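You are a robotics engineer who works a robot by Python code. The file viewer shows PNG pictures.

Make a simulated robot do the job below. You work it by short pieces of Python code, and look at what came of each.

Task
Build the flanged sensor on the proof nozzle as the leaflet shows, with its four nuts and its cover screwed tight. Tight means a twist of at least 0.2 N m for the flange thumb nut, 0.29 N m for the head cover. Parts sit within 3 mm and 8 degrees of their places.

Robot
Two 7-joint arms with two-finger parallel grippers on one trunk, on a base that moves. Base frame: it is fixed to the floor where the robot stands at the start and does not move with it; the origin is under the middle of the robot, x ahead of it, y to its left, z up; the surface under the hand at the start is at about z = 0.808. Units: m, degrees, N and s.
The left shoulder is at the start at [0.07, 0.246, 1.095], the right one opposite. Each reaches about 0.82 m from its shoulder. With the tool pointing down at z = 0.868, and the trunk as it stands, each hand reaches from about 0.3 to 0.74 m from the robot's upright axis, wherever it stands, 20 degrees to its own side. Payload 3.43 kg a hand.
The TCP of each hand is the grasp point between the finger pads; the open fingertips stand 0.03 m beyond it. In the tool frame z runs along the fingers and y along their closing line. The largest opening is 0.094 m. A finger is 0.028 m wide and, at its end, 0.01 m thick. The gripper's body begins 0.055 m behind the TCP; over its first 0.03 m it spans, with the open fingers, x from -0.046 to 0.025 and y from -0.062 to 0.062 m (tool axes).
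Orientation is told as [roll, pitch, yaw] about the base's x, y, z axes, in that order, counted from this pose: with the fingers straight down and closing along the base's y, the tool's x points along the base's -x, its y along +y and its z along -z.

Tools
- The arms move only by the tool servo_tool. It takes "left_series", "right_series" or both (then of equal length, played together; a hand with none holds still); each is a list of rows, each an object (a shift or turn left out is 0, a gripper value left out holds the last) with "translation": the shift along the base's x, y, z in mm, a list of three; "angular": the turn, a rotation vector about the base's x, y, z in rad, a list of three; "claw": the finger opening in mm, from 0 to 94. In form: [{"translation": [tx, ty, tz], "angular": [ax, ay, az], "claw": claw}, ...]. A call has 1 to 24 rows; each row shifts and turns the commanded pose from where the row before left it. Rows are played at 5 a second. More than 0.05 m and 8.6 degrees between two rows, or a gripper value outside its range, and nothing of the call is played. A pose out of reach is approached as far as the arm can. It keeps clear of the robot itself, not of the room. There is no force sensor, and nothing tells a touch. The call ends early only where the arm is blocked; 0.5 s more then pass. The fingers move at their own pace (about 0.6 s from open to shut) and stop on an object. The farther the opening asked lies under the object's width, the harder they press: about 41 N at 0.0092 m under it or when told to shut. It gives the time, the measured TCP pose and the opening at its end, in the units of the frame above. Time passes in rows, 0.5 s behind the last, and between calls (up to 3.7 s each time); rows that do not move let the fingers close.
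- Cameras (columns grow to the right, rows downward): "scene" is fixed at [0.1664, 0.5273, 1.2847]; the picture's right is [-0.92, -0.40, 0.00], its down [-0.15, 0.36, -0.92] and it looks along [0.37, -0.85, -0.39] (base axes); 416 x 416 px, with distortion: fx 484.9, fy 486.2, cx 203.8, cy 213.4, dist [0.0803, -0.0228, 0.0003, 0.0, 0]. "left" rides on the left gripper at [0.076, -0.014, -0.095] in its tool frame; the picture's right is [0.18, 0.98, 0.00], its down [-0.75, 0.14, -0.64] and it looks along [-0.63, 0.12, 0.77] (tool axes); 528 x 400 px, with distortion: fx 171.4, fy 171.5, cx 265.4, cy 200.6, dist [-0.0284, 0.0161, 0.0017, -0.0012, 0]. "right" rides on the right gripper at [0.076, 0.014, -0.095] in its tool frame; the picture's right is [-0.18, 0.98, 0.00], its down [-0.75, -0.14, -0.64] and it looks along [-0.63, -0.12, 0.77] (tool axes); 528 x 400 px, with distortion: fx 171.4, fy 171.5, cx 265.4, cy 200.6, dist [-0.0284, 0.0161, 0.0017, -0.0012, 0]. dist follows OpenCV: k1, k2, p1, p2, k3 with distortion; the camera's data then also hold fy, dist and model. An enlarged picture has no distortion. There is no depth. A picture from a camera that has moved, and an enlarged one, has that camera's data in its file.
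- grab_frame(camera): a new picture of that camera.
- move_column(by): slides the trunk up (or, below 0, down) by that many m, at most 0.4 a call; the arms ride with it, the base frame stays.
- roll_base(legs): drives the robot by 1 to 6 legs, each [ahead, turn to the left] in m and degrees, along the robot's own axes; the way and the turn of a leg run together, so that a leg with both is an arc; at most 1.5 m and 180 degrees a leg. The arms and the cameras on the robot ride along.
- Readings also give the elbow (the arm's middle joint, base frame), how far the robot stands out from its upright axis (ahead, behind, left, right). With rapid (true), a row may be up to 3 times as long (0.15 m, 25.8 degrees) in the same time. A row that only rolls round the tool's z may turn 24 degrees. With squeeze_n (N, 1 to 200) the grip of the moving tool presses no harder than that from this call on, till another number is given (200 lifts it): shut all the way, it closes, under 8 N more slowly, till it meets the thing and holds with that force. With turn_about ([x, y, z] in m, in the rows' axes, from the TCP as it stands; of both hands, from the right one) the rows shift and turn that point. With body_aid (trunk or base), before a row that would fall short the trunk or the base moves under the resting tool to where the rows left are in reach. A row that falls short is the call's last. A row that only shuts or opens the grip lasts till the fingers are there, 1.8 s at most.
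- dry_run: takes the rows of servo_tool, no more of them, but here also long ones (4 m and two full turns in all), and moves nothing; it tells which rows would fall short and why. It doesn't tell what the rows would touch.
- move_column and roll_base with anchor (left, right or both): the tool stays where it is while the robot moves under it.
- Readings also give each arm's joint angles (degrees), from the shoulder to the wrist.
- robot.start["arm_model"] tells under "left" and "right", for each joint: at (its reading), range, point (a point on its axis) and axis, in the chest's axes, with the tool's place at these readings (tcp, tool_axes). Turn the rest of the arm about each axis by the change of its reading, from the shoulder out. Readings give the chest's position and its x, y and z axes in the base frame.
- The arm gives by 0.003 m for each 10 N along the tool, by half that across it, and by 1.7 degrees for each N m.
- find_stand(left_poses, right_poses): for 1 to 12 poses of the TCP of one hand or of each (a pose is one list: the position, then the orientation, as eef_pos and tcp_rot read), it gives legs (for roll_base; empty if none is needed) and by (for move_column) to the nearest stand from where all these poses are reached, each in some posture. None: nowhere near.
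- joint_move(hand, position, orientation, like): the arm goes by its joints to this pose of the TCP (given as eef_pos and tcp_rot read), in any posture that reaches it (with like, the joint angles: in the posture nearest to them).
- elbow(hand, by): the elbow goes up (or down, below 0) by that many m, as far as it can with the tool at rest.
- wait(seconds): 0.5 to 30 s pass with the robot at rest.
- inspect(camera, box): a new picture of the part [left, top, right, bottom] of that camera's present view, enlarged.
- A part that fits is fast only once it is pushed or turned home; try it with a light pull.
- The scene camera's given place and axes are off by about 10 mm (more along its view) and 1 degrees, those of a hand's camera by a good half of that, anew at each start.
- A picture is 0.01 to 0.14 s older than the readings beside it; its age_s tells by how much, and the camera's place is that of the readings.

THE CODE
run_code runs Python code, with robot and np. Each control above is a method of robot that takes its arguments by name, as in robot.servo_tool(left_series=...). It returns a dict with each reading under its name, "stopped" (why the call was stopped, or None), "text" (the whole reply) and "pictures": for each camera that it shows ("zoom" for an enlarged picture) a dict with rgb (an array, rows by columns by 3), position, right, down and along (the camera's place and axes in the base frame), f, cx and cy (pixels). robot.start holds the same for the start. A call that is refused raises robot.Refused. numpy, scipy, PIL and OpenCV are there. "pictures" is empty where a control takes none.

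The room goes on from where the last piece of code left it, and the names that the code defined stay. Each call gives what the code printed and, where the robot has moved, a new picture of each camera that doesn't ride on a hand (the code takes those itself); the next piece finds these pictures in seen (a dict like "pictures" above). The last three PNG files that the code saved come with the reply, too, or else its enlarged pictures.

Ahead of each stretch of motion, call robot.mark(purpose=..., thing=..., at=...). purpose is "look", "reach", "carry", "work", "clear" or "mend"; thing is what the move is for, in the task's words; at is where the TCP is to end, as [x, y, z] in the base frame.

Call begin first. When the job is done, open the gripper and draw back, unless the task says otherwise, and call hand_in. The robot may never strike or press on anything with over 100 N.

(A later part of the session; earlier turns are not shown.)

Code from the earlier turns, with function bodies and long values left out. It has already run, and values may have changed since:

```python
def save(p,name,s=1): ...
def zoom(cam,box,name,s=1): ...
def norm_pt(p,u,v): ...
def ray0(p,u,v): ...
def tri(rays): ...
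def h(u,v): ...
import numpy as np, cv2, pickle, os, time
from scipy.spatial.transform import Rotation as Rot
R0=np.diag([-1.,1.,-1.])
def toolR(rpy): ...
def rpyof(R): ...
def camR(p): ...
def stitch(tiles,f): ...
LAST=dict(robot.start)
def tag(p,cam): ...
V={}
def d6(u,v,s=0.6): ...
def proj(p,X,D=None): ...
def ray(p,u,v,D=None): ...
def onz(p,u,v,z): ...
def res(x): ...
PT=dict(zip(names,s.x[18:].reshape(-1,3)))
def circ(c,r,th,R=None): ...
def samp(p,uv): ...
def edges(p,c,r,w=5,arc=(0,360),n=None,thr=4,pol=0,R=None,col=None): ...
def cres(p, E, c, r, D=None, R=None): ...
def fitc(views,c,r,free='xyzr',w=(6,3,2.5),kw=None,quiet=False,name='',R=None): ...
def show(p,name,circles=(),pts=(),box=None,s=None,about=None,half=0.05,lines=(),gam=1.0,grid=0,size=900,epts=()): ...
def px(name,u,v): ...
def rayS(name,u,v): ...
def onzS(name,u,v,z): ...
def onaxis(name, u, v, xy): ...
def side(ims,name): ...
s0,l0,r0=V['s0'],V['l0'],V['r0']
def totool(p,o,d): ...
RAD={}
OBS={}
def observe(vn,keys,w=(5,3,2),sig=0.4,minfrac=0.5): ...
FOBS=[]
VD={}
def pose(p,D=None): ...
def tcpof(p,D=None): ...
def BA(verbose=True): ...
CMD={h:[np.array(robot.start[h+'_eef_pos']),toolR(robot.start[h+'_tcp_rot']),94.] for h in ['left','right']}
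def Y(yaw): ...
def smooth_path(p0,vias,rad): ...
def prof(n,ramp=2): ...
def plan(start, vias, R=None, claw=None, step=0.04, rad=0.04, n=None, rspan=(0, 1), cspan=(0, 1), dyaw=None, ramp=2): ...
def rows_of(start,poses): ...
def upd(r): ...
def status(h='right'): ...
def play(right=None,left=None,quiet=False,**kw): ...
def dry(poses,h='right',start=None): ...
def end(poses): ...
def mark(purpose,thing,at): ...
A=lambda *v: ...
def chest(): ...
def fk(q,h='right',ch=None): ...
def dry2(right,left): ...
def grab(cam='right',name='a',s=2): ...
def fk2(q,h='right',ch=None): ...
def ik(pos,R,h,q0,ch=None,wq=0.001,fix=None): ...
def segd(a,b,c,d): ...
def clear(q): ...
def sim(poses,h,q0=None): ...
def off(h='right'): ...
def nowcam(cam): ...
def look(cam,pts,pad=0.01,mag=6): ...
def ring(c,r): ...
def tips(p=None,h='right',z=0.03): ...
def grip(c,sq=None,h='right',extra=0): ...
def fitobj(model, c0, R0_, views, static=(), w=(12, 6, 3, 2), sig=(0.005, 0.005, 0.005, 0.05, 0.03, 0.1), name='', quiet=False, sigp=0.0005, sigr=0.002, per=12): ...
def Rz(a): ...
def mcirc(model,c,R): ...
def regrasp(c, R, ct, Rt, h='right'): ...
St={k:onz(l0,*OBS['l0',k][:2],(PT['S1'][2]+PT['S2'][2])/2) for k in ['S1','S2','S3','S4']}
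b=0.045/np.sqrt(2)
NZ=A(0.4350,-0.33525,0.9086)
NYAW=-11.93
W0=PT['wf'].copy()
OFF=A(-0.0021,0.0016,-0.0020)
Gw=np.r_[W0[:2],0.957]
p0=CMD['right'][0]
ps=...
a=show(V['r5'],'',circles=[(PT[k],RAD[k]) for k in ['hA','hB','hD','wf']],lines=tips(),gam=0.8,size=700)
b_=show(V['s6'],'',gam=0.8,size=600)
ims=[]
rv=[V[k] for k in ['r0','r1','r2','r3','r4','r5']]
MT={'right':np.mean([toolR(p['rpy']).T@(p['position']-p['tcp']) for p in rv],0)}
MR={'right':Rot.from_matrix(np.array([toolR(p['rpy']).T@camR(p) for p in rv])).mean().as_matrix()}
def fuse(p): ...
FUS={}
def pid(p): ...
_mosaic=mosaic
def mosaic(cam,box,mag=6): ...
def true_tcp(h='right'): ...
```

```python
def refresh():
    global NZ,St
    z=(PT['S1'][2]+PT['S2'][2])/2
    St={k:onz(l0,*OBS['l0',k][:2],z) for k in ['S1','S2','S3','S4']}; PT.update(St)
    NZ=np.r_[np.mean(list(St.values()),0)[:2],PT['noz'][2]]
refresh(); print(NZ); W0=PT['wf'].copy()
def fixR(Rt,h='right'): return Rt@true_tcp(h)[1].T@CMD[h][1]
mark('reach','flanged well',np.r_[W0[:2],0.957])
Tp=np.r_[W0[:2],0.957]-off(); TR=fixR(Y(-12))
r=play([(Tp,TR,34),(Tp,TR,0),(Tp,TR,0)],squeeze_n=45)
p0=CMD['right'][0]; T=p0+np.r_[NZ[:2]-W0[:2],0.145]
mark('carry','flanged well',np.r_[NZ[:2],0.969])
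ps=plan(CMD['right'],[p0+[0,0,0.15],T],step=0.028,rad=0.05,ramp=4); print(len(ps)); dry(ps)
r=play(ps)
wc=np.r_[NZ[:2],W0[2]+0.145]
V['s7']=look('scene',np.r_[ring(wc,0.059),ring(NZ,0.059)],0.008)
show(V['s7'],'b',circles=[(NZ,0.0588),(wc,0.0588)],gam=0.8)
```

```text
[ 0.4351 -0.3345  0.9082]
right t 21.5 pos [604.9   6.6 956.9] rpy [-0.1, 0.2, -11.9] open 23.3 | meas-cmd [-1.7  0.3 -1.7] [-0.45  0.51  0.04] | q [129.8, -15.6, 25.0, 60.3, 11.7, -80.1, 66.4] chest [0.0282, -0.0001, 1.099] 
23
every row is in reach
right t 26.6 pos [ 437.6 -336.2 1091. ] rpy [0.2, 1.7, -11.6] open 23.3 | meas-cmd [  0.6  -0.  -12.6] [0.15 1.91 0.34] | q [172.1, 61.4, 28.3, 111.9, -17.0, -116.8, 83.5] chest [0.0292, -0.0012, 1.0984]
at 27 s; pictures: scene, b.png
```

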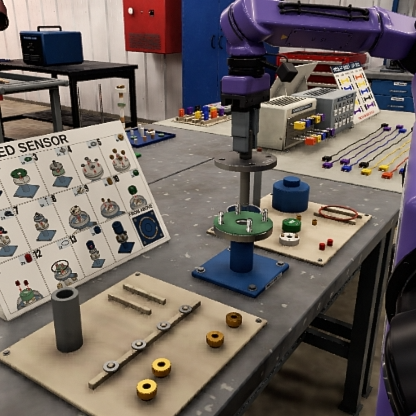

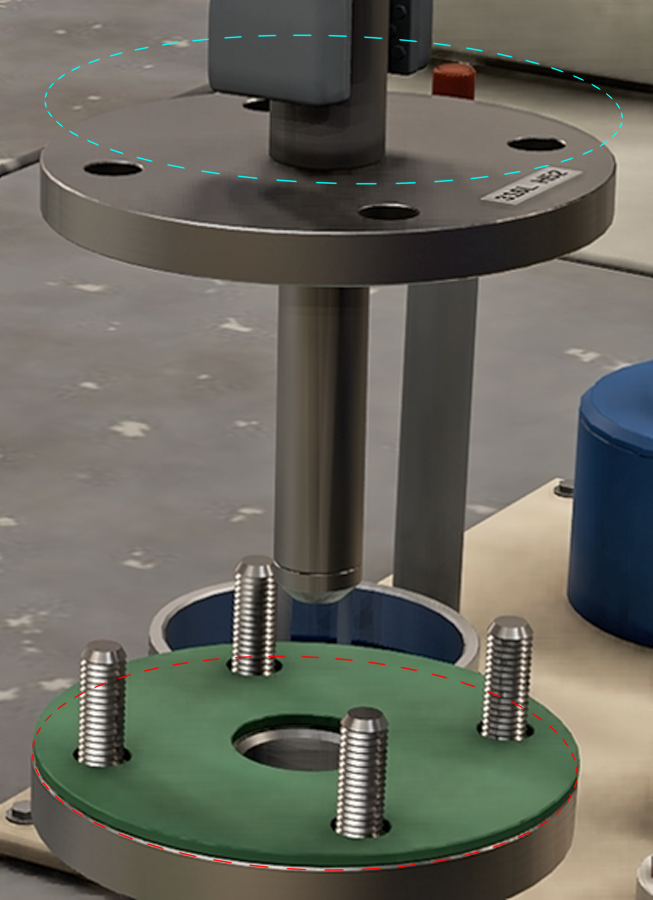

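```python
print(LAST['text'] if 'text' in LAST else '', r['text'])
t,Rt=true_tcp(); wc=t+Rt@A(0,0,0.0487)
V['r7']=look('right',ring(wc,0.056),0.004)
WM=[((-b,-b,0),0.0062,{0:dict(pol=0),1:dict(pol=1)}),((-b,b,0),0.0062,{0:{},1:dict(pol=1)}),((b,b,0),0.0062,{1:dict(pol=1)}),((0,0,0),0.0588,{0:dict(arc=(100,260)),1:dict(arc=[(215,260),(330,380)])})]
c,R=fitobj(WM,wc,Rt@R0.T,[V['r7'],V['s7']],name='well',w=(14,8,4,2.5))
print('in hand',np.round(true_tcp()[1].T@(c-true_tcp()[0])*1000,2),np.round(Rot.from_matrix(true_tcp()[1].T@R@R0).as_rotvec(degrees=True),2))
cs=mcirc(WM,c,R)+[(c+R@A(0,0,-0.09),0.009,R),(c+R@A(0,0,-0.010),0.0588,R)]
a=show(V['r7'],'',circles=cs,gam=0.8,size=700);b_=show(V['s7'],'',circles=cs,gam=0.8,size=800); side([a,b_],'a')
```

```text
time: 0.0
left_eef_pos: [0.4631, -0.0341, 1.2074]
left_tcp_rot: [0.3, -0.2, -0.1]
left_opening: 0.0941
left_joint angles: [161.9, -7.9, 42.3, 68.5, 28.9, -112.1, 78.7]
left_elbow: [0.1765, 0.1877, 1.3579]
right_eef_pos: [0.3302, -0.488, 1.202]
right_tcp_rot: [0.3, 1.2, -0.1]
right_opening: 0.0937
right_joint angles: [171.9, -13.9, -59.5, 99.9, 48.3, -107.0, -25.9]
right_elbow: [0.1242, -0.2041, 1.375]
trunk travel left (down, up): [-0.675, 0.165]
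robot x, y, heading: [0.0005, -0.0018, 0.0]
stands out: [0.515, 0.271, 0.309, 0.55]
chest position: [0.0275, -0.0008, 1.0993]
chest axes: [[0.9997, -0.0004, -0.0251], [0.0004, 1.0, 0.0002], [0.0251, -0.0002, 0.9997]] time: 26.6
left_eef_pos: [0.4386, 0.4485, 0.9294]
left_tcp_rot: [-0.2, 0.0, -0.2]
left_opening: 0.0941
left_joint angles: [148.5, 94.4, 38.7, 112.5, -50.7, -118.9, 60.0]
left_elbow: [0.09, 0.5378, 1.0785]
right_eef_pos: [0.4376, -0.3362, 1.091]
right_tcp_rot: [0.2, 1.7, -11.6]
right_opening: 0.0233
right_joint angles: [172.1, 61.4, 28.3, 111.9, -17.0, -116.8, 83.5]
right_elbow: [0.1195, -0.4948, 1.2421]
right joints allow a turn about the tool's z of: [90.0, -300.0]
trunk travel left (down, up): [-0.675, 0.165]
robot x, y, heading: [0.0006, -0.0018, 0.0]
stands out: [0.499, 0.271, 0.599, 0.574]
chest position: [0.0292, -0.0012, 1.0984]
chest axes: [[0.9997, -0.0005, -0.0264], [0.0006, 1.0, 0.0009], [0.0264, -0.0009, 0.9997]]
well c [ 435.99 -335.09 1042.15] rpy [  0.28   1.48 -11.42] sd [0.16 0.46 0.14] [0.08 0.09 0.11] | hand err [ 0.03 -0.13  0.22] [ 0.01 -0.01 -0.01]
    v0c0:61/95(+0.0) v1c0:23/27(-0.5) v0c1:58/92(+0.5) v1c1:19/29(-0.4) v1c2:20/27(-0.4) v0c3:47/53(-0.6) v1c3:15/16(+0.0)
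in hand [ 0.01 -0.34 49.16] [-0.03 -0.2  -0.22]
at 27 s; pictures: a.png
```

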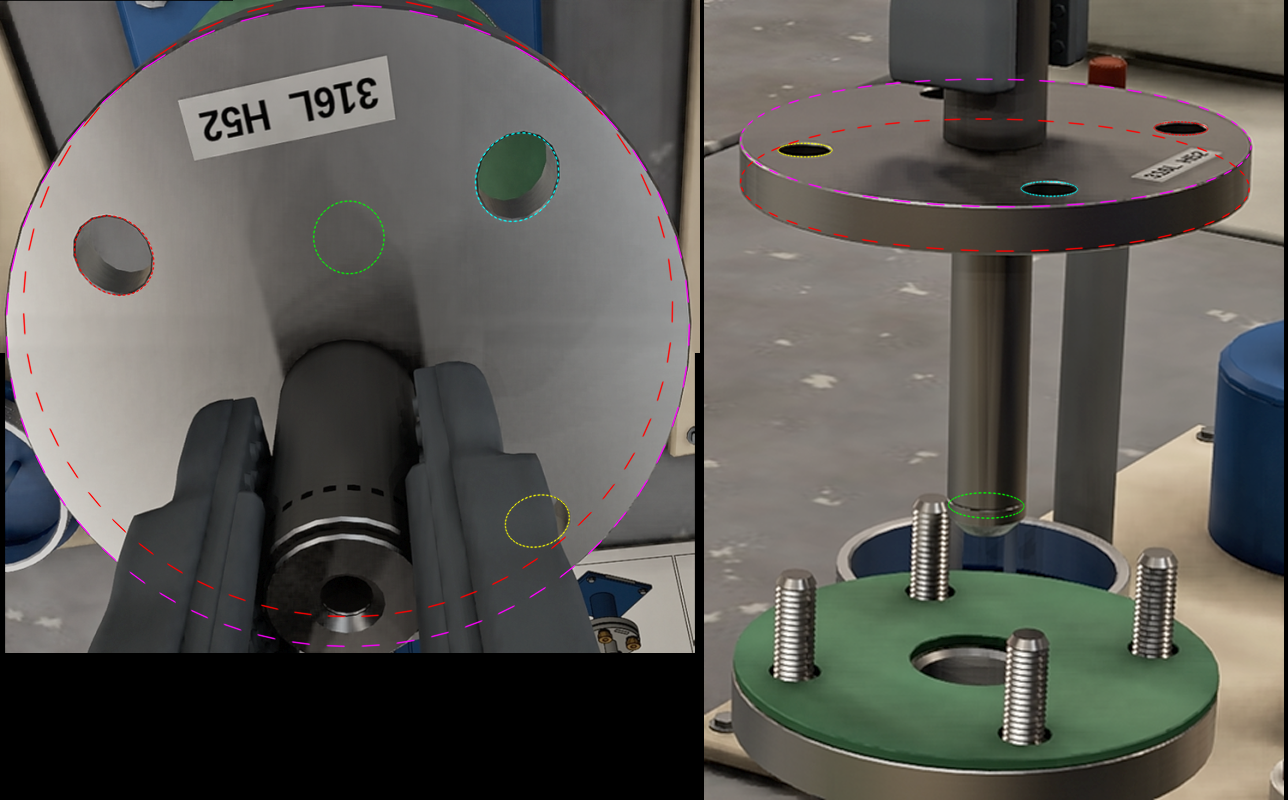

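```python
Rh=Rot.from_euler('xyz',[0.1,0.6,NYAW],degrees=True).as_matrix()
Tp,TR=regrasp(c,R,np.r_[NZ[:2]+[0.0005,0],0.955],Rh)
mark('carry','flanged well',np.r_[NZ[:2],0.969])
p1=plan(CMD['right'],[Tp+[0,0,0.06],Tp],R=TR,rspan=(0,0.3),step=0.015,rad=0.01)
r=play(p1)
t,Rt=true_tcp(); wc=t+Rt@A(0,0,0.0491)
V['r8']=look('right',ring(wc,0.056),0.004); V['s8']=look('scene',np.r_[ring(wc,0.059),ring(NZ,0.059)],0.006)
c,R=fitobj(WM,wc,Rt@R0.T,[V['r8'],V['s8']],name='well',w=(10,6,4,2.5))
cs=mcirc(WM,c,R)+[(St[k],0.00368) for k in St]
a=show(V['r8'],'',circles=cs,gam=0.8,size=700);b_=show(V['s8'],'',circles=cs,gam=0.8,size=700); side([a,b_],'a')
```

```text
right t 29.5 pos [ 435.4 -334.4 1014.8] rpy [0.4, -0.8, -12.5] open 23.3 | meas-cmd [-0.5  0.9 -1.6] [ 0.18  0.25 -0.05] | q [155.0, 76.3, 40.9, 120.9, -34.3, -115.7, 90.3] chest [0.0291, -0.0012, 1.0987] 
well c [ 436.15 -334.46  965.75] rpy [  0.48  -0.99 -12.26] sd [0.15 0.45 0.17] [0.07 0.08 0.1 ] | hand err [ 0.38  0.08 -0.06] [ 0.04 -0.04  0.01]
    v0c0:66/96(+0.3) v1c0:25/28(-0.5) v0c1:59/96(+0.1) v1c1:16/29(-0.8) v1c2:22/28(-0.4) v0c3:48/48(-0.5) v1c3:18/20(-0.1)
at 30 s; pictures: scene, a.png
```

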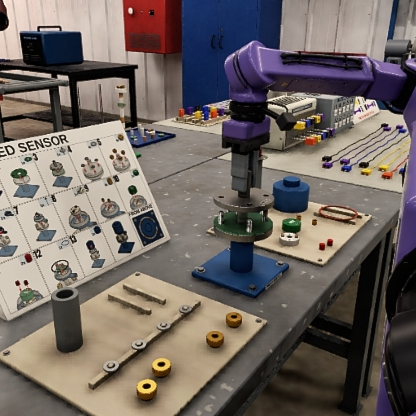

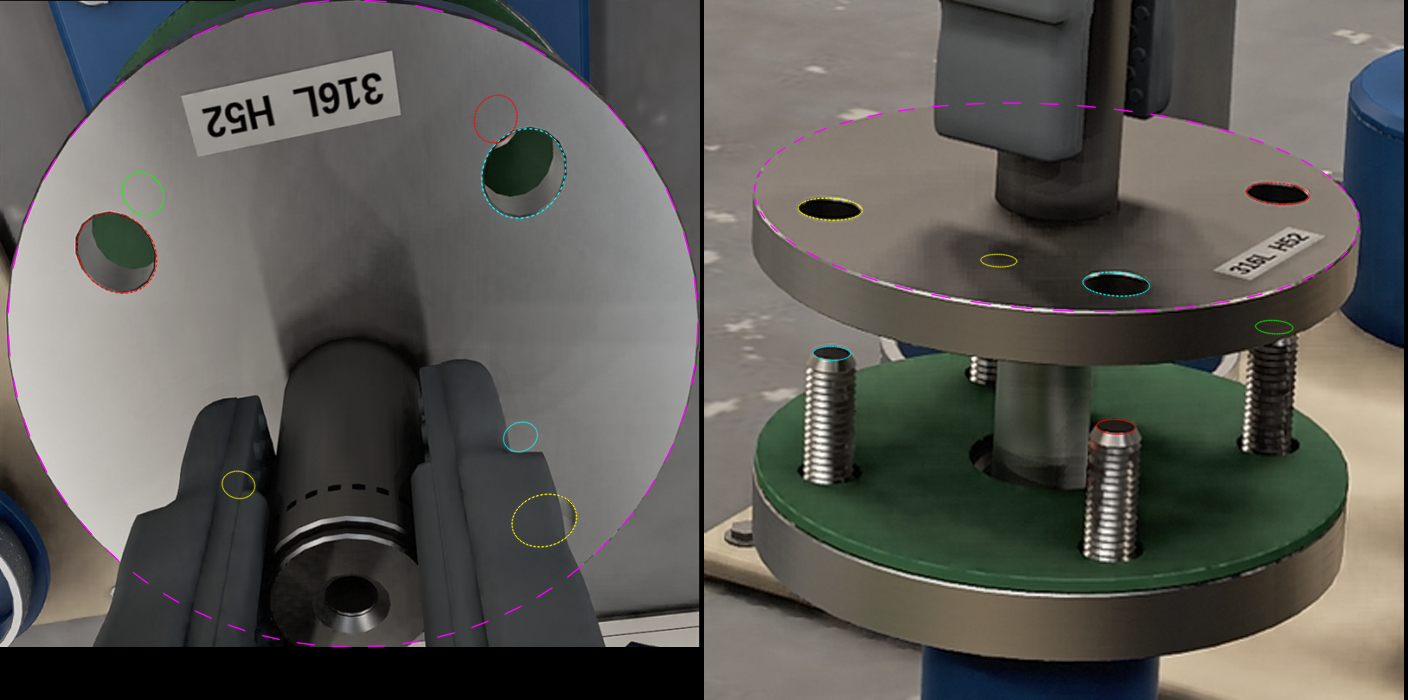

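```python
Tp,TR=regrasp(c,R,np.r_[NZ[:2],0.9198],Rz(NYAW))
mark('carry','flanged well',np.r_[NZ[:2],0.969])
p1=plan(CMD['right'],[Tp+[0,0,0.034]],R=TR,n=3)
p2=plan(end(p1),[Tp],step=0.0055)
r=play(p1+p2)
wc=np.r_[NZ[:2],0.9203]
V['s9']=look('scene',np.r_[ring(wc,0.059),ring(NZ,0.059)],0.006)
c,R=fitobj([(m[0],m[1],{0:m[2][1]}) for m in WM[3:]],wc,Rz(NYAW),[V['s9']],name='well',w=(6,4,2.5),sig=(1e-3,5e-4,3e-3,.002,.002,.002))
show(V['s9'],'a',circles=mcirc(WM,wc,Rz(NYAW)),gam=0.8,size=700)
```

```text
right t 32.1 pos [ 434.9 -334.3  970.7] rpy [-0.1, -0.1, -11.9] open 23.3 | meas-cmd [-0.9  0.8  0.2] [ 0.1  -0.02  0.22] | q [150.3, 77.6, 38.7, 122.7, -42.0, -109.6, 87.1] chest [0.0291, -0.0009, 1.0989] 
well c [ 434.88 -334.5   922.02] rpy [  0.01  -0.04 -11.93] sd [0.21 0.49 0.21] [0.11 0.11 0.11] | hand err [] []
    v0c0:18/21(-0.0)
at 32 s; pictures: scene, a.png
```

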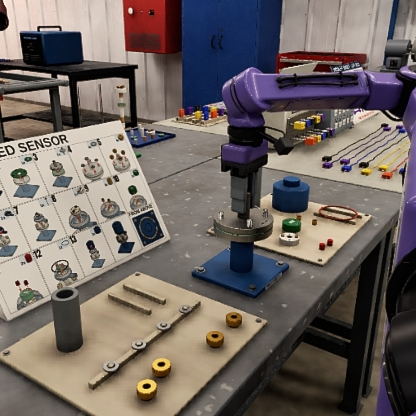

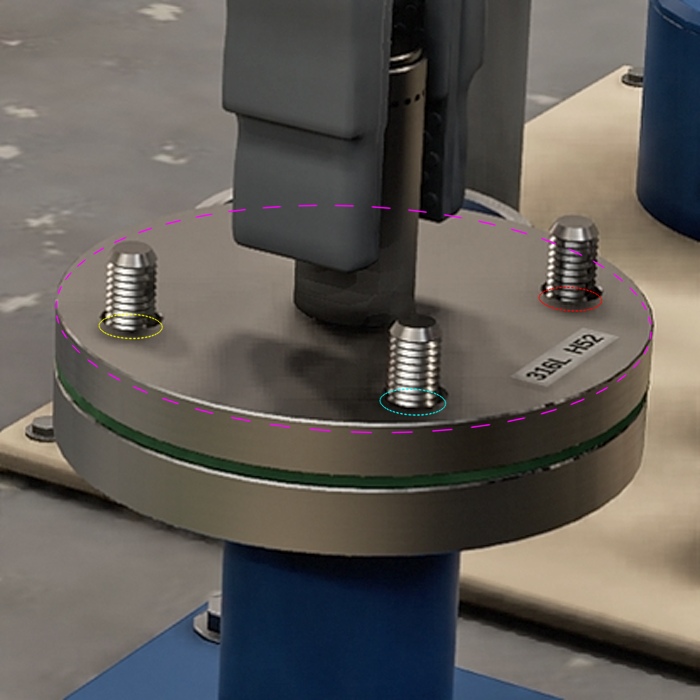

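```python
ZF=0.9220
OFF=A(-0.0016,0.0013,-0.0018)
WY=78.0
def transfer(T,yaw=None,claw=None,zc=1.03,step=0.042,R=None,dyaw=None,cspan=(0.25,0.7),rspan=(0.12,0.85),rad=0.06,ramp=3,start=None,drop=None):
    st=start or CMD['right']; p0=st[0]; T=np.array(T)
    if R is None and yaw is not None: R=Y(yaw)
    v=[np.r_[p0[:2],max(zc,p0[2]+0.002)],np.r_[T[:2],max(zc,T[2]+0.002)],T]
    return plan(st,v,R=R,claw=claw,step=step,rad=rad,rspan=rspan,cspan=cspan,dyaw=dyaw,ramp=ramp)
def check(ps,obst,h='right'):
    # smallest gap between the fingers and upright cylinders (x,y,r,top) along a path
    out=[]; prev=CMD[h]
    for o in obst:
        best=9; prev=CMD[h]
        for p,R,cl in ps:
            for s in np.linspace(0.2,1,5):
                q=prev[0]+(p-prev[0])*s+OFF; F=np.array([[x,sg*(max(cl,20)/2000+y),0.03] for x in(-.014,0,.014) for sg in(-1,1) for y in(0,.01)]+[[0,0,0.03]])@R.T+q
                d=np.maximum(np.linalg.norm(F[:,:2]-o[:2],axis=1)-o[2],F[:,2]-o[3]).min(); best=min(best,d)
            prev=(p,R,cl)
        out.append(round(float(best)*1000))
    return out
NECK=np.r_[NZ[:2],0.012,0.977]; FL=np.r_[NZ[:2],0.059,0.937]; STAND=np.r_[W0[:2],0.02,0.898]
mark('clear','flanged well',np.r_[NZ[:2],1.03])
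r=play([(CMD['right'][0]+[0,0,0.0012],CMD['right'][1],36)],squeeze_n=12)
G=np.r_[PT['w1'][:2],0.8440]
ps=transfer(G-OFF,WY,34,zc=1.045,rad=[0.025,0.07]); print(len(ps),check(ps,[NECK,FL,STAND])); dry(ps)
mark('reach','washer',G)
r=play(ps)
V['t']=look('right',ring(PT['w1'],0.018),0.004); print(true_tcp()[0]-G)
V['u']=look('scene',ring(PT['w1'],0.018),0.006)
a=show(V['t'],'',circles=[(PT['w1'],0.0112)],lines=tips(),gam=0.8,size=600);b_=show(V['u'],'',circles=[(PT['w1'],0.0112)],lines=tips(),gam=0.8,size=600); side([a,b_],'a')
```

```text
right t 33.5 pos [ 434.7 -334.   969.4] rpy [0.1, -0.1, -11.8] open 36.3 | meas-cmd [-1.1  1.1 -2.3] [ 0.3  -0.07  0.32] | q [150.2, 77.7, 38.6, 122.8, -42.5, -109.2, 86.7] chest [0.0279, -0.0008, 1.1003] 
19 [-11, 4, 152]
every row is in reach
right t 38.1 pos [ 472.4 -137.3  842.7] rpy [0.0, 0.2, 78.1] open 36.7 | meas-cmd [-0.9  1.7 -3.1] [-0.2   0.04  0.1 ] | q [105.3, 42.0, 64.1, 113.0, -62.4, -84.2, 14.2] chest [0.0279, -0.0008, 1.0998] 
[-0.0005 -0.0002 -0.001 ]
at 38 s; pictures: scene, a.png
```

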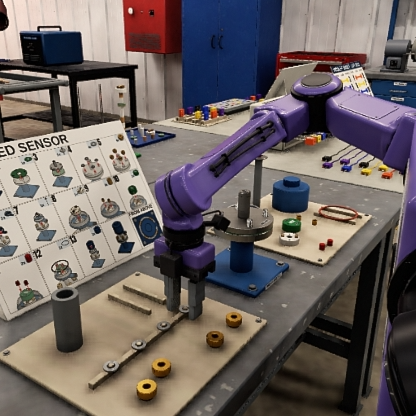

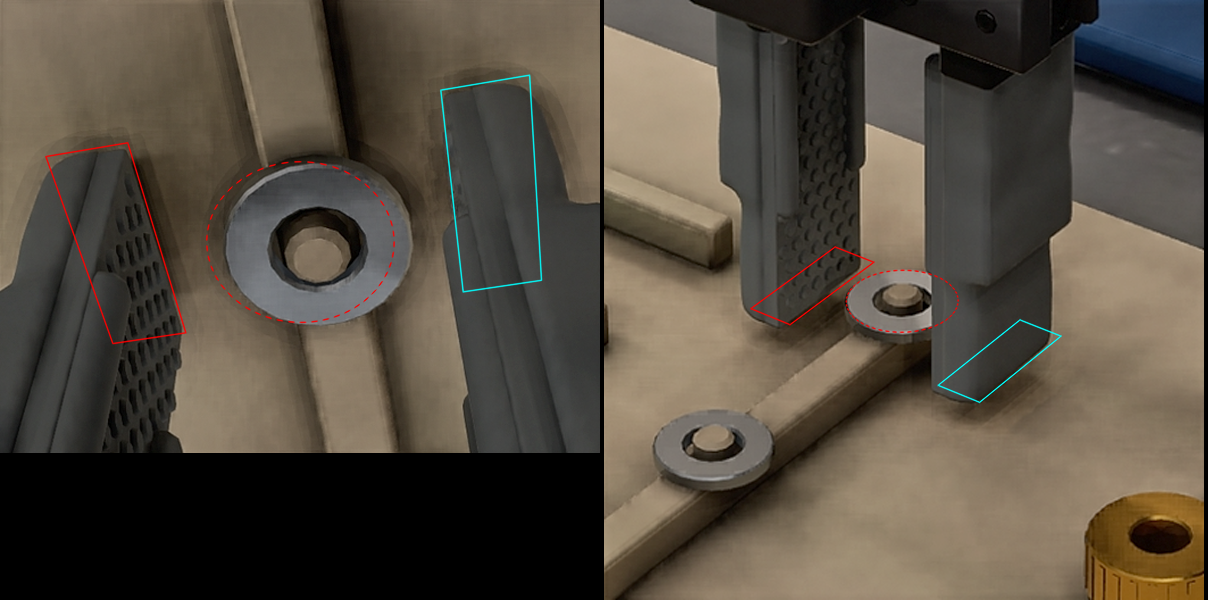

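```python
def locate(p,feats,w=(20,10,5,2.5),sigp=0.0015,quiet=False):
    # place a hand picture in the world from standing circles: (centre, radius, options)
    fitobj([],np.zeros(3),np.eye(3),[p],static=[(0,c,r,kw) for c,r,kw in feats],w=w,sigp=sigp,sigr=0.001,name='locate',quiet=quiet)
locate(V['t'],[(PT['w1'],0.01105,{}),(PT['w1'],0.0059,dict(pol=1))],w=(24,12,5,3))
t,Rt=true_tcp(); print(np.round((t-G)*1000,2),np.round((t-CMD['right'][0])*1000,2))
for k in ['r0','r1','r2','r3','r4','r5','r7','r8','t']:
    p=V[k]; e,rp,cp=p['raw']; print(k,np.round((cp-e-toolR(rp)@A(0.076,0.014,-0.095))*1000,2),np.round((tcpof(p)[0]-e)*1000,2))
a=show(V['t'],'',circles=[(PT['w1'],0.01105),(PT['w1'],0.0059)],lines=tips(),gam=0.8,size=600);b_=show(V['u'],'',circles=[(PT['w1'],0.0112)],lines=tips(),gam=0.8,size=600); side([a,b_],'a')
```

```text
locate c [0. 0. 0.] rpy [0. 0. 0.] sd [5. 5. 5.] [2.86 1.72 5.73] | hand err [ 1.89 -0.94 -0.62] [ 0. -0. -0.]
    v0c-1:68/113(-0.2) v0c-2:70/71(+0.3)
[ 1.4  -1.16 -1.58] [-0.2   0.14 -3.38]
r0 [-0.03 -0.03 -1.04] [-0.43  0.6   0.13]
r1 [-0.02 -0.87 -1.9 ] [ 0.16  0.22 -0.66]
r2 [ 0.28 -0.87 -0.9 ] [-0.11 -0.02  0.2 ]
r3 [ 0.68 -1.   -1.21] [ 0.17  0.07 -0.05]
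r4 [ 0.87 -0.79  0.06] [0.25 0.13 0.59]
r5 [ 0.71 -2.75 -1.46] [-0.15 -1.09 -0.26]
r7 [ 0.    1.1  -0.96] [-0.16  0.94  0.29]
r8 [-0.5  -1.06 -0.93] [-0.02  0.04  0.07]
t [-1.3  -1.15 -0.56] [ 0.69 -1.59 -0.28]
at 38 s; pictures: a.png
```

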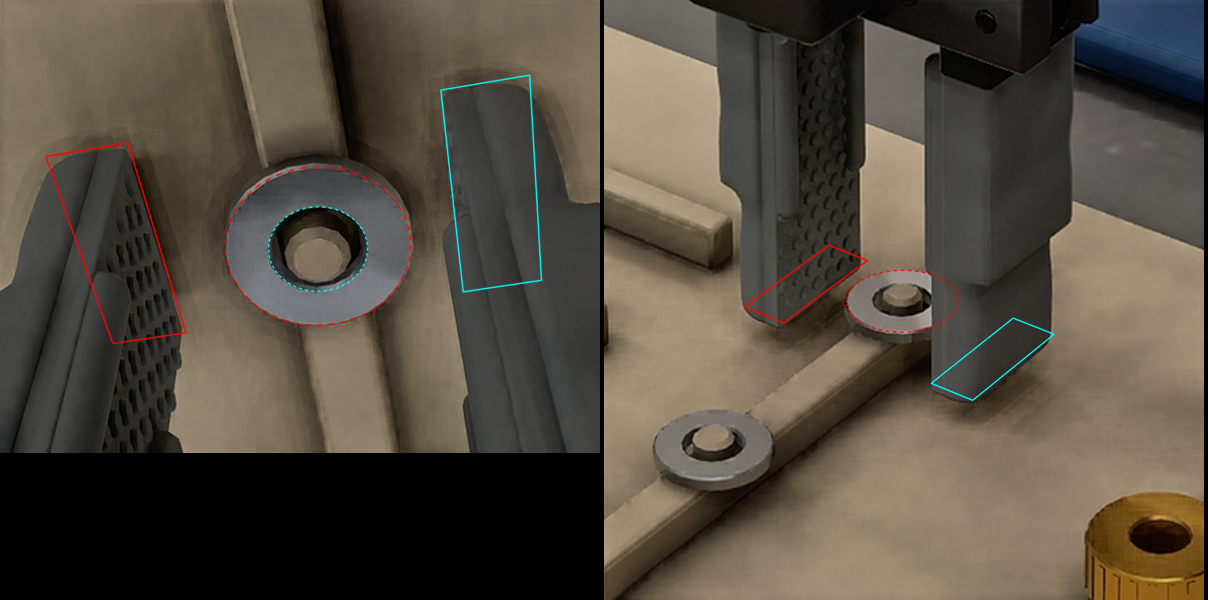

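```python
def pick(G,sq,pre=None,Rt=None,extra=1):
    Tp=np.array(G)-off(); TR=CMD['right'][1] if Rt is None else fixR(Rt)
    rows=[(Tp,TR,CMD['right'][2] if pre is None else pre)]+[(Tp,TR,0)]*extra
    return play(rows,squeeze_n=sq)
mark('reach','washer',G)
r=pick(G,12,extra=1)
print(LAST['right_opening'])
```

```text
right t 39.6 pos [ 471.2 -135.8  845.1] rpy [0.3, -0.1, 78.3] open 21.8 | meas-cmd [-0.7  2.1 -2.3] [0.16 0.27 0.3 ] | q [105.5, 42.1, 64.1, 113.3, -62.0, -84.1, 14.1] chest [0.028, -0.0007, 1.0998] 
0.0218
at 40 s; pictures: scene
```

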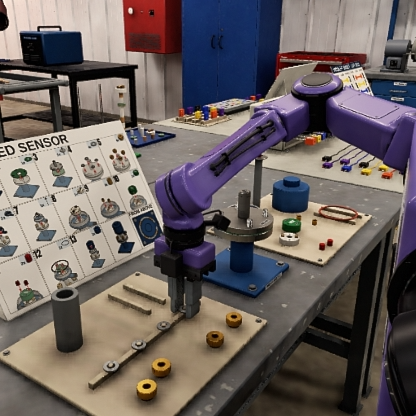

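```python
def check(ps,obst,h='right',skip=0):
    out=[]
    for o in obst:
        best=9; prev=CMD[h]
        for i,(p,R,cl) in enumerate(ps):
            for s in np.linspace(0.2,1,5):
                q=prev[0]+(p-prev[0])*s+OFF; op=(cl if cl>5 else LAST[h+'_opening']*1000)/2000
                F=np.array([[x,sg*(op+y),z] for x in(-.014,-.007,0,.007,.014) for sg in(-1,1) for y,z in[(0,.03),(.01,.03),(.015,0)]])@R.T+q
                d=np.maximum(np.linalg.norm(F[:,:2]-o[:2],axis=1)-o[2],F[:,2]-o[3]).min()
                if i>=skip: best=min(best,d)
            prev=(p,R,cl)
        out.append(round(float(best)*1000))
    return out
ZS=St['S1'][2]
def hover_washer(sk,yaw):
    T=np.r_[St[sk][:2],ZS+0.005+0.028]
    ps=transfer(T-OFF,yaw,zc=1.035,rad=[0.09,0.035]); print(len(ps),check(ps,[NECK,FL,STAND])); assert min(check(ps,[NECK,STAND]))>4
    mark('carry','washer',np.r_[St[sk][:2],ZF+0.031]); play(ps)
    t,Rt=true_tcp(); wc=t+Rt@A(0,0,0.026)
    V['t']=look('right',np.r_[ring(wc,0.016),ring(St[sk]-[0,0,0.012],0.016)],0.004,mag=5); V['u']=look('scene',[wc,St[sk]],0.02)
    return wc
wc=hover_washer('S4',100)
cs=[(wc,0.011),(wc,0.0059),(St['S4'],0.00368),(np.r_[NZ[:2],ZF],0.0588)]
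a=show(V['t'],'',circles=cs,gam=0.8,size=700);b_=show(V['u'],'',circles=cs,gam=0.8,size=600); side([a,b_],'a')
```

```text
14 [11, 3, 152]
right t 42.9 pos [ 459.3 -372.8  968.6] rpy [0.0, 0.0, 99.8] open 21.8 | meas-cmd [-2.   0.7 -3. ] [ 0.  -0.  -0.2] | q [117.8, 81.4, 71.7, 114.7, -43.7, -117.6, -27.4] chest [0.0285, -0.0, 1.1001]
at 43 s; pictures: scene, a.png
```

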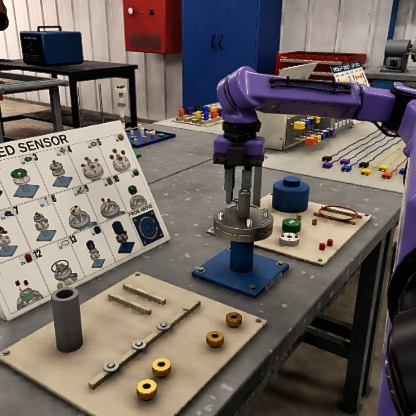

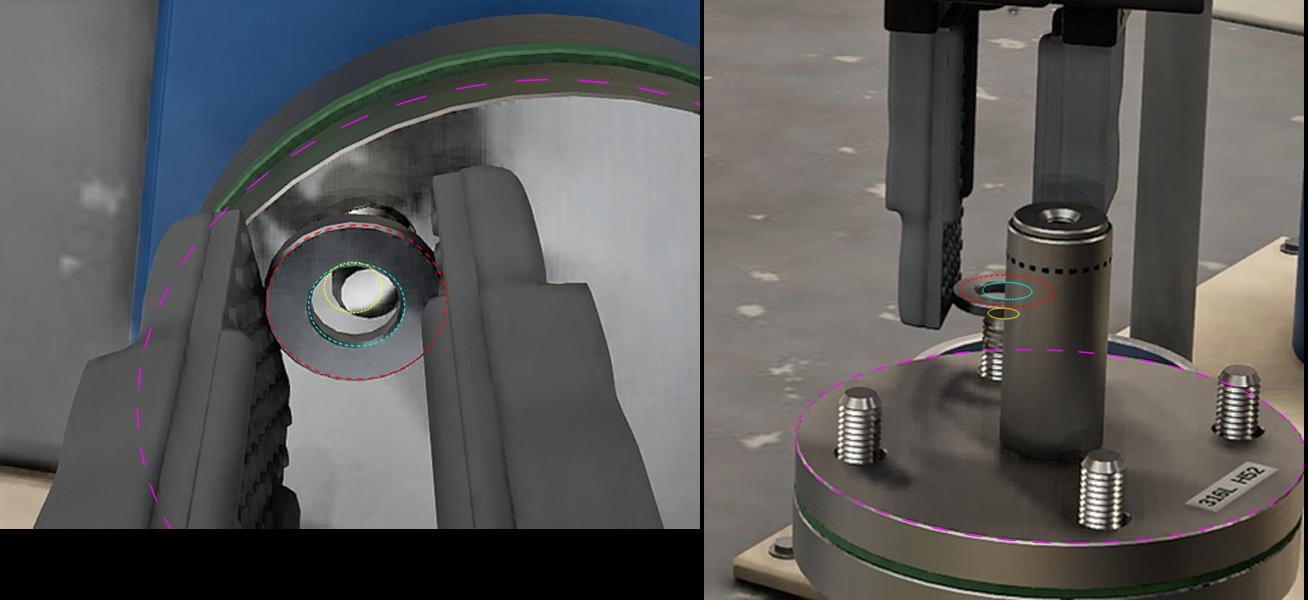

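```python
WC=np.r_[NZ[:2],ZF]
WASH=[((0,0,0),0.01095,{0:dict(arc=(60,300))}),((0,0,0),0.0059,{0:dict()})]
t0=true_tcp()[0]
VD[pid(V['t'])]=A(0.002,-0.0012,0,0,0,0)
locate(V['t'],[(St['S4'],0.00368,dict(pol=-1)),(WC,0.0586,dict(arc=(-85,-40)))],w=(8,5,2.5),sigp=0.002)
t,Rt=true_tcp(); print('true-cmd',np.round((t-CMD['right'][0])*1000,2),'true-eef',np.round((t-LAST['right_eef_pos'])*1000,2))
x,_=fitc([V['t']],t+Rt@A(0,0,0.026),0.0059,'xyr',name='id'); x2,_=fitc([V['t']],t+Rt@A(0,0,0.026),0.011,'xyr',name='od',kw=[dict(arc=(0,200))])
wc=x[:3]; print('rel',np.round((wc-St['S4'])*1000,2))
cs=[(wc,0.011),(wc,0.0059),(St['S4'],0.00368),(WC,0.0588)]
a=show(V['t'],'',circles=cs,gam=0.8,size=700);b_=show(V['u'],'',circles=cs,lines=tips(),gam=0.8,size=600,about=wc,half=0.025); side([a,b_],'a')
```

```text
locate c [0. 0. 0.] rpy [0. 0. 0.] sd [5. 5. 5.] [2.86 1.72 5.73] | hand err [ 2.02 -3.76  4.6 ] [-0.01 -0.   -0.01]
    v0c-1:24/30(-0.1) v0c-2:10/13(-0.3)
true-cmd [-0.05 -3.27  1.41] true-eef [ 1.94 -4.01  4.43]
id [ 461.43 -376.42  947.03    5.84] [(54, 63, 0.41)]
od [ 461.27 -376.67  947.03   11.2 ] [(51, 55, 0.36)]
rel [ 1.73 -4.18 10.21]
at 43 s; pictures: a.png
```

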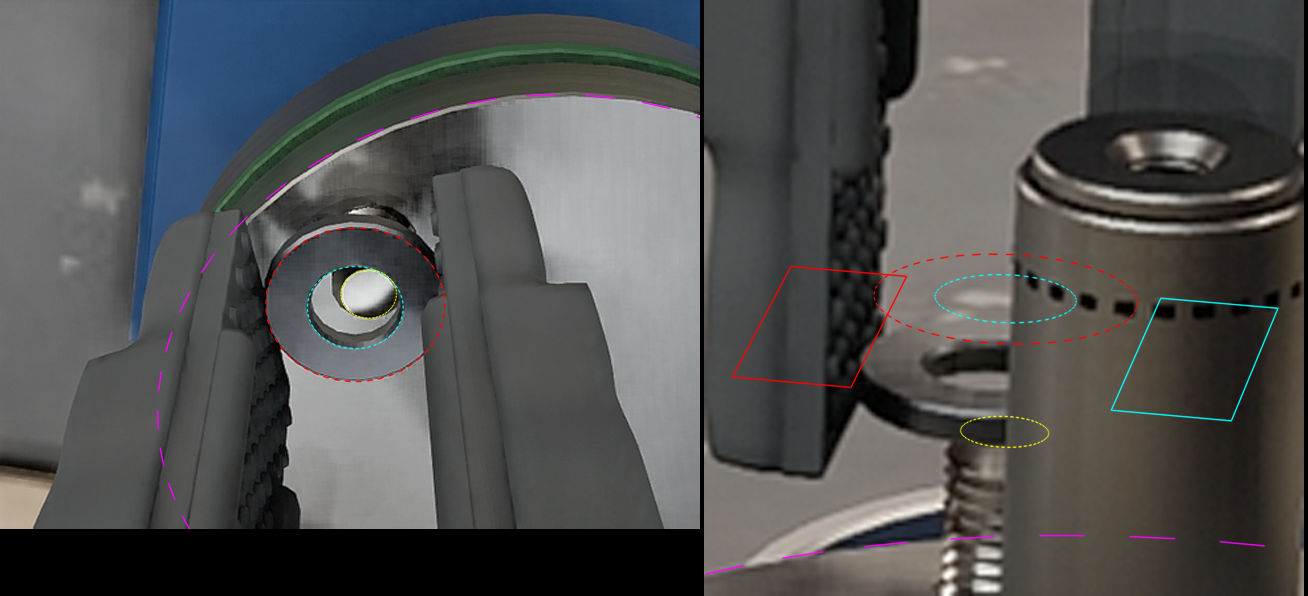

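```python
def fitwasher(sk,arcs,w=(8,5,2.5),init=None):
    VD[pid(V['t'])]=np.zeros(6)
    locate(V['t'],[(St[sk],0.00368,dict(pol=-1))],w=(24,12,6,3),sigp=0.0012,quiet=True) if init is None else None
    if init is not None:
        p=V['t']; X=onz(p,*init,ZS); VD[pid(p)]=np.r_[St[sk]-X,0,0,0]
    t,Rt=true_tcp(); wc=t+Rt@A(0,0,0.026)
    M=[((0,0,0),0.01105,{0:dict(arc=(0,360)),1:dict(arc=arcs)}),((0,0,0),0.0059,{0:{},1:dict(arc=arcs)})]
    c,R=fitobj(M,wc,np.eye(3),[V['t'],V['u']],static=[(0,St[sk],0.00368,dict(pol=-1))],w=w,sig=(2e-3,2e-3,1.5e-3,.01,.01,.01),sigp=0.0012,sigr=0.001,name='washer')
    t,Rt=true_tcp(); print('rel',np.round((c-St[sk])*1000,2),'in hand',np.round(Rt.T@(c-t)*1000,2),'true-cmd',np.round((t-CMD['right'][0])*1000,2),'true-eef',np.round((t-LAST['right_eef_pos'])*1000,2))
    cs=mcirc(M,c,R)+[(St[sk],0.00368)]
    a=show(V['t'],'',circles=cs,gam=0.8,size=500,about=c,half=0.022);b_=show(V['u'],'',circles=cs,lines=tips(),gam=0.8,size=500,about=c,half=0.022); side([a,b_],'a')
    return c
show(V['t'],'',size=700)
c=fitwasher('S4',(-65,25),init=px('',369,293))
```

```text
washer c [ 461.43 -373.5   942.01] rpy [-0.07 -0.2   0.  ] sd [0.07 0.1  0.11] [0.43 0.45 0.57] | hand err [ 2.06 -0.96 -0.16] [-0. -0. -0.]
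    v0c0:92/98(+0.1) v1c0:7/8(+0.0) v0c1:52/63(-0.2) v1c1:4/6(-0.6) v0c-1:19/29(-0.5)
rel [ 1.74 -1.26  5.2 ] in hand [-0.46 -0.23 26.26] true-cmd [-0.01 -0.47 -3.35] true-eef [ 1.98 -1.21 -0.33]
at 43 s; pictures: a.png
```

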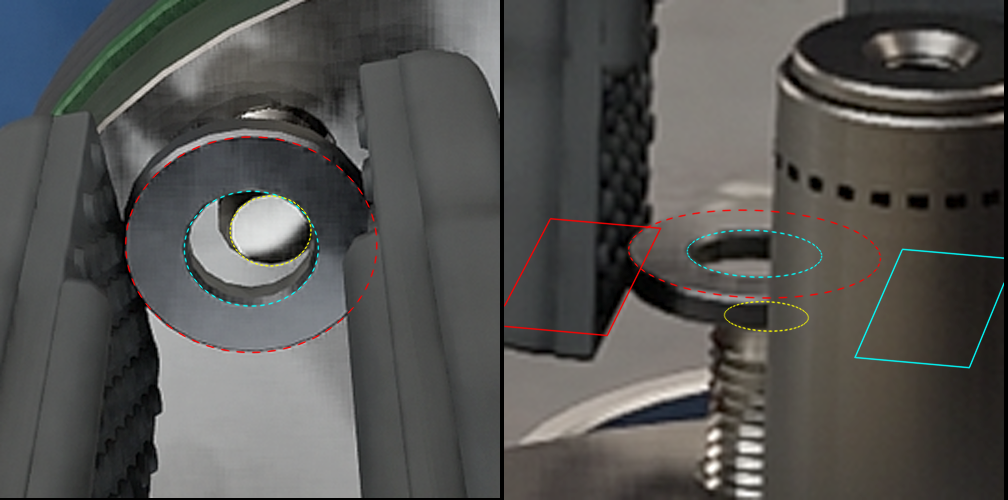

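```python
def set_down(dxy,dz,hold=0.002,step=0.005):
    p0=CMD['right'][0]; p1=plan(CMD['right'],[p0+np.r_[dxy,-hold]],n=2); p2=plan(end(p1),[p0+np.r_[dxy,-dz]],step=step)
    return play(p1+p2)
mark('carry','washer',np.r_[St['S4'][:2],ZF+0.031])
set_down([-0.00174,0.0010],0.0135,hold=0.0005)
V['u']=look('scene',[St['S4']-[0,0,0.008]],0.02)
V['t']=look('right',ring(St['S4']-[0,0,0.01],0.016),0.004,mag=4)
a=show(V['t'],'',gam=0.8,size=500);b_=show(V['u'],'',gam=0.8,size=500); side([a,b_],'a')
```

```text
right t 44.5 pos [ 458.9 -371.2  954.7] rpy [0.0, 0.0, 99.8] open 21.8 | meas-cmd [-0.7  1.3 -3.4] [ 0.  -0.  -0.2] | q [116.6, 81.9, 71.0, 115.6, -46.1, -115.1, -28.4] chest [0.0284, -0.0, 1.1]
at 45 s; pictures: scene, a.png
```

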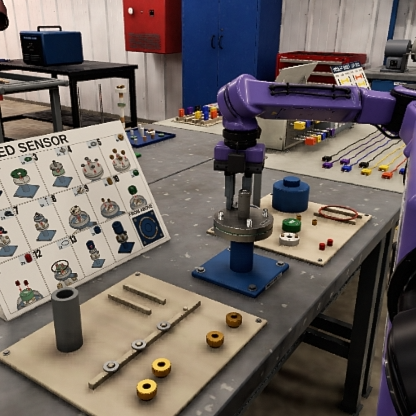

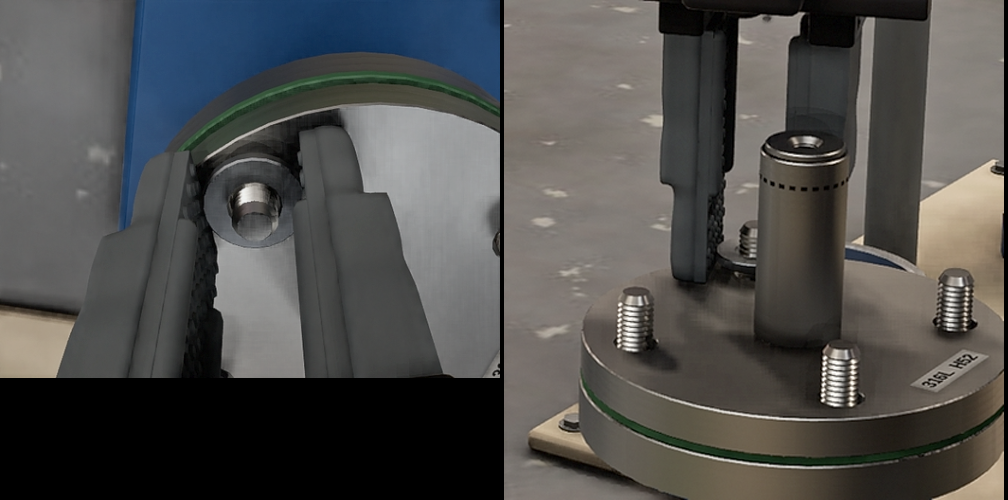

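```python
OFF=A(-0.0001,-0.0001,-0.0034)
def fetch_washer(wk,from_stud):
    mark('clear','washer',CMD['right'][0]+OFF+[0,0,0.07])
    grip(32)
    G=np.r_[PT[wk][:2],0.8448]
    zc=1.04 if from_stud in('S4','S1') else 1.0
    ps=transfer(G-OFF,WY,None,zc=zc,rad=[0.035,0.08]); ck=check(ps,[NECK,STAND]); print(len(ps),ck); assert min(ck)>4
    mark('reach','washer',G); play(ps)
    V['t']=look('right',ring(PT[wk],0.012),0.002)
    locate(V['t'],[(PT[wk],0.01105,{}),(PT[wk],0.0059,dict(pol=1))],w=(20,10,5,3),sigp=0.001)
    t,Rt=true_tcp(); print('err',np.round((t-G)*1000,2),'true-cmd',np.round((t-CMD['right'][0])*1000,2)); assert np.linalg.norm(t-G)<0.003
    if np.linalg.norm(t-G)<0.0008: grip(0,12)
    else: pick(G,12)
    assert 0.0205<LAST['right_opening']<0.023
fetch_washer('w2','S4')
wc=hover_washer('S1',62)
a=show(V['t'],'t',gam=0.8,size=700,circles=[(St['S1'],0.00368)]);b_=show(V['u'],'u',gam=0.8,size=600); side([a,b_],'a'); os.remove('t.png'); os.remove('u.png')
```

```text
right t 45.4 pos [ 459.  -371.1  954.6] rpy [0.0, 0.1, 99.8] open 31.6 | meas-cmd [-0.6  1.4 -3.5] [-0.1  -0.02 -0.2 ] | q [116.7, 81.9, 70.9, 115.7, -46.2, -115.1, -28.4] chest [0.0285, 0.0001, 1.1] 
16 [9, 98]
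right t 49.1 pos [482.5 -78.7 846.2] rpy [0.0, 0.0, 78.0] open 31.6 | meas-cmd [-1.8  0.4 -2. ] [ 0.  0. -0.] | q [105.9, 29.9, 64.4, 105.9, -58.7, -82.1, 17.2] chest [0.027, -0.0005, 1.0983] 
locate c [0. 0. 0.] rpy [0. 0. 0.] sd [5. 5. 5.] [2.86 1.72 5.73] | hand err [ 1.84 -0.28 -1.07] [ 0. -0.  0.]
    v0c-1:61/94(-0.1) v0c-2:74/74(+0.4)
err [-0.32  0.06  0.09] true-cmd [-0.42 -0.04 -3.31]
right t 50.0 pos [482.6 -78.7 846.1] rpy [0.4, -0.2, 78.2] open 22.2 | meas-cmd [-1.7  0.4 -2.1] [0.28 0.35 0.2 ] | q [105.9, 29.9, 64.5, 105.8, -58.5, -82.0, 16.9] chest [0.027, -0.0005, 1.0983] 
16 [9, 3, 101]
right t 53.7 pos [ 396.1 -356.6  970.5] rpy [-0.1, 0.0, 62.0] open 22.2 | meas-cmd [-1.4  2.4 -2.7] [-0.05 -0.09  0.  ] | q [139.6, 91.8, 54.3, 128.9, -39.2, -125.4, 20.1] chest [0.0276, -0.0001, 1.099]
at 54 s; pictures: scene, a.png
```

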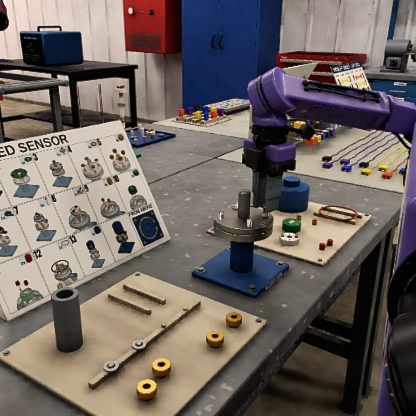

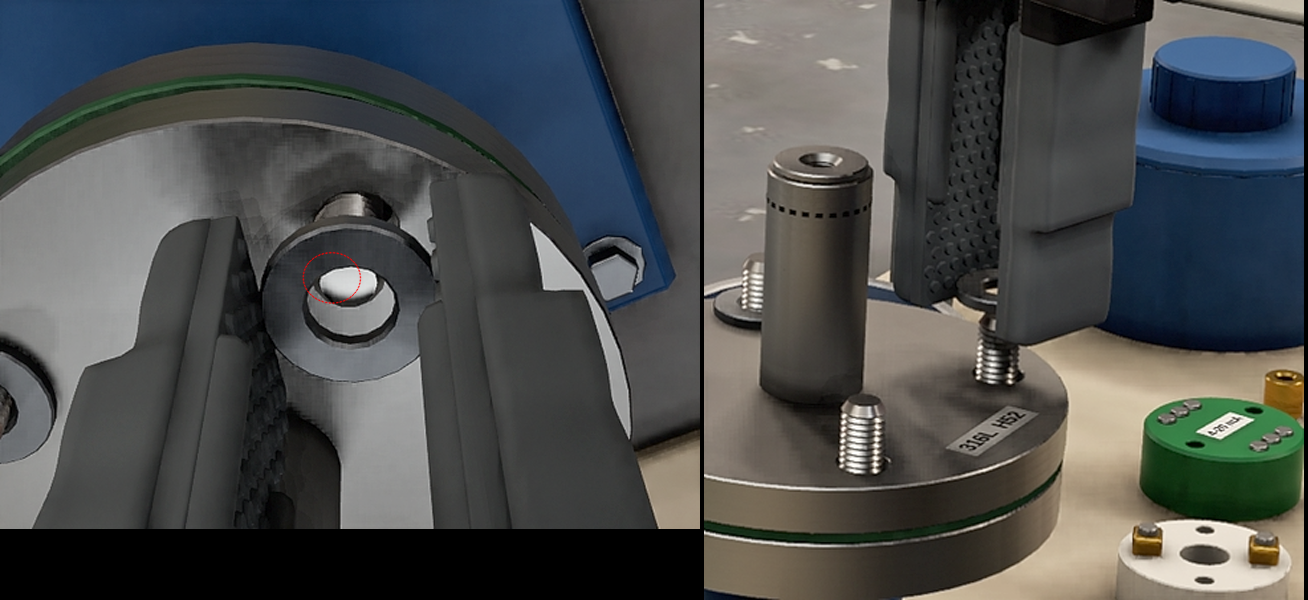

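```python
c=fitwasher('S1',(0,80),init=px('t',348,277))
```

```text
washer c [ 398.32 -357.49  942.7 ] rpy [0.24 0.29 0.  ] sd [0.08 0.08 0.1 ] [0.45 0.48 0.57] | hand err [ 2.54 -0.42 -0.83] [-0.   -0.01  0.  ]
    v0c0:84/94(+0.2) v1c0:4/6(-0.4) v0c1:48/57(-0.1) v1c1:4/4(+0.2) v0c-1:14/19(-0.0)
rel [0.9  1.56 5.89] in hand [-0.27 -0.3  27.25] true-cmd [ 0.42  1.4  -3.26] true-eef [ 1.84 -0.95 -0.55]
at 54 s; pictures: a.png
```

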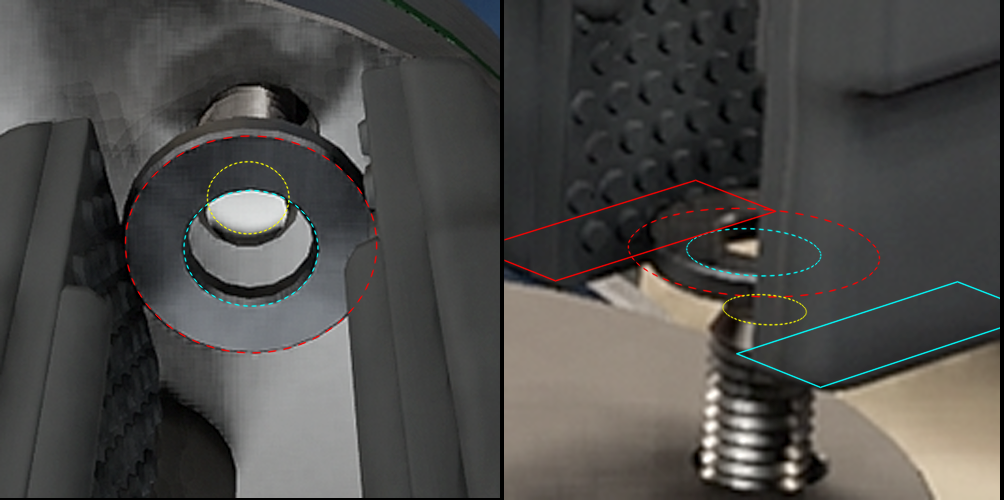

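```python
mark('carry','washer',np.r_[St['S1'][:2],ZF+0.031])
set_down([0.0003,-0.0011],0.0162,hold=0.002)
def peek(sk):
    V['u']=look('scene',[St[sk]-[0,0,0.008]],0.02)
    V['t']=look('right',ring(St[sk]-[0,0,0.01],0.012),0.002,mag=5)
    a=show(V['t'],'',gam=0.8,size=450);b_=show(V['u'],'',gam=0.8,size=450,about=St[sk],half=0.03,lines=tips()); side([a,b_],'a')
peek('S1')
```

```text
right t 55.8 pos [ 396.7 -358.3  955. ] rpy [-0.1, 0.0, 62.0] open 22.2 | meas-cmd [-1.1  1.8 -2. ] [-0.05 -0.09  0.  ] | q [138.0, 92.4, 53.1, 129.2, -43.2, -122.2, 17.9] chest [0.0274, 0.0001, 1.0991]
at 56 s; pictures: scene, a.png
```

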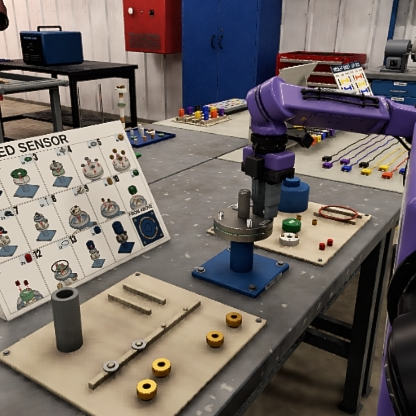

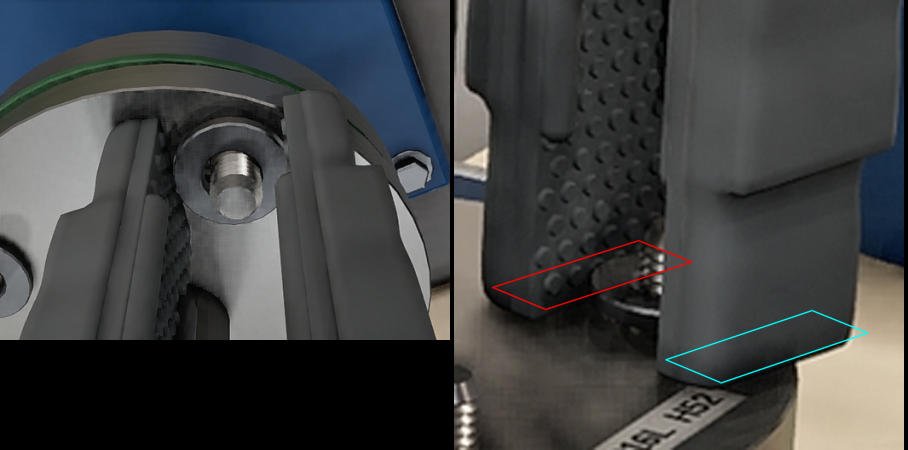

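```python
def showhover(sk):
    a=show(V['t'],'t',gam=0.7,size=650,circles=[(St[sk],0.00368)],about=St[sk]+[0,0,0.004],half=0.018);b_=show(V['u'],'u',gam=0.6,size=650,about=St[sk]+[0,0,0.004],half=0.02,circles=[(St[sk],0.00368),(St[sk]+[0,0,0.007],0.011)]); side([a,b_],'a'); os.remove('t.png'); os.remove('u.png')
fetch_washer('w3','S1')
wc=hover_washer('S3',68)
showhover('S3')
```

```text
right t 56.3 pos [ 397.  -358.5  955. ] rpy [0.1, -0.2, 62.2] open 32.4 | meas-cmd [-0.8  1.6 -2. ] [ 0.22 -0.01  0.2 ] | q [137.9, 92.6, 53.1, 129.2, -43.3, -122.0, 17.5] chest [0.0274, 0.0002, 1.0991] 
18 [9, 58]
right t 60.5 pos [495.5 -19.4 845.5] rpy [0.2, 0.1, 77.9] open 32.0 | meas-cmd [-1.   0.7 -2.7] [-0.06  0.22 -0.1 ] | q [105.1, 17.9, 65.0, 96.1, -55.0, -81.3, 18.3] chest [0.0279, 0.0003, 1.0997] 
locate c [0. 0. 0.] rpy [0. 0. 0.] sd [5. 5. 5.] [2.86 1.72 5.73] | hand err [ 1.58 -0.06 -1.06] [ 0. -0.  0.]
    v0c-1:60/113(+0.5) v0c-2:65/65(+0.2)
err [-0.62  0.14 -0.23] true-cmd [-0.72  0.04 -3.63]
right t 61.8 pos [496.  -18.7 845.2] rpy [0.3, -0.1, 78.0] open 21.8 | meas-cmd [-0.5  1.4 -3. ] [0.16 0.27 0.  ] | q [105.0, 18.0, 65.0, 96.0, -55.1, -81.0, 17.9] chest [0.028, 0.0003, 1.0997] 
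15 [11, 3, 62]
right t 65.2 pos [ 471.9 -308.3  970.3] rpy [0.1, 0.0, 68.0] open 21.8 | meas-cmd [-1.   1.5 -2.9] [0.04 0.09 0.  ] | q [126.9, 70.4, 61.1, 115.4, -42.7, -109.0, 9.0] chest [0.0279, -0.0, 1.0992]
at 65 s; pictures: scene, a.png
```

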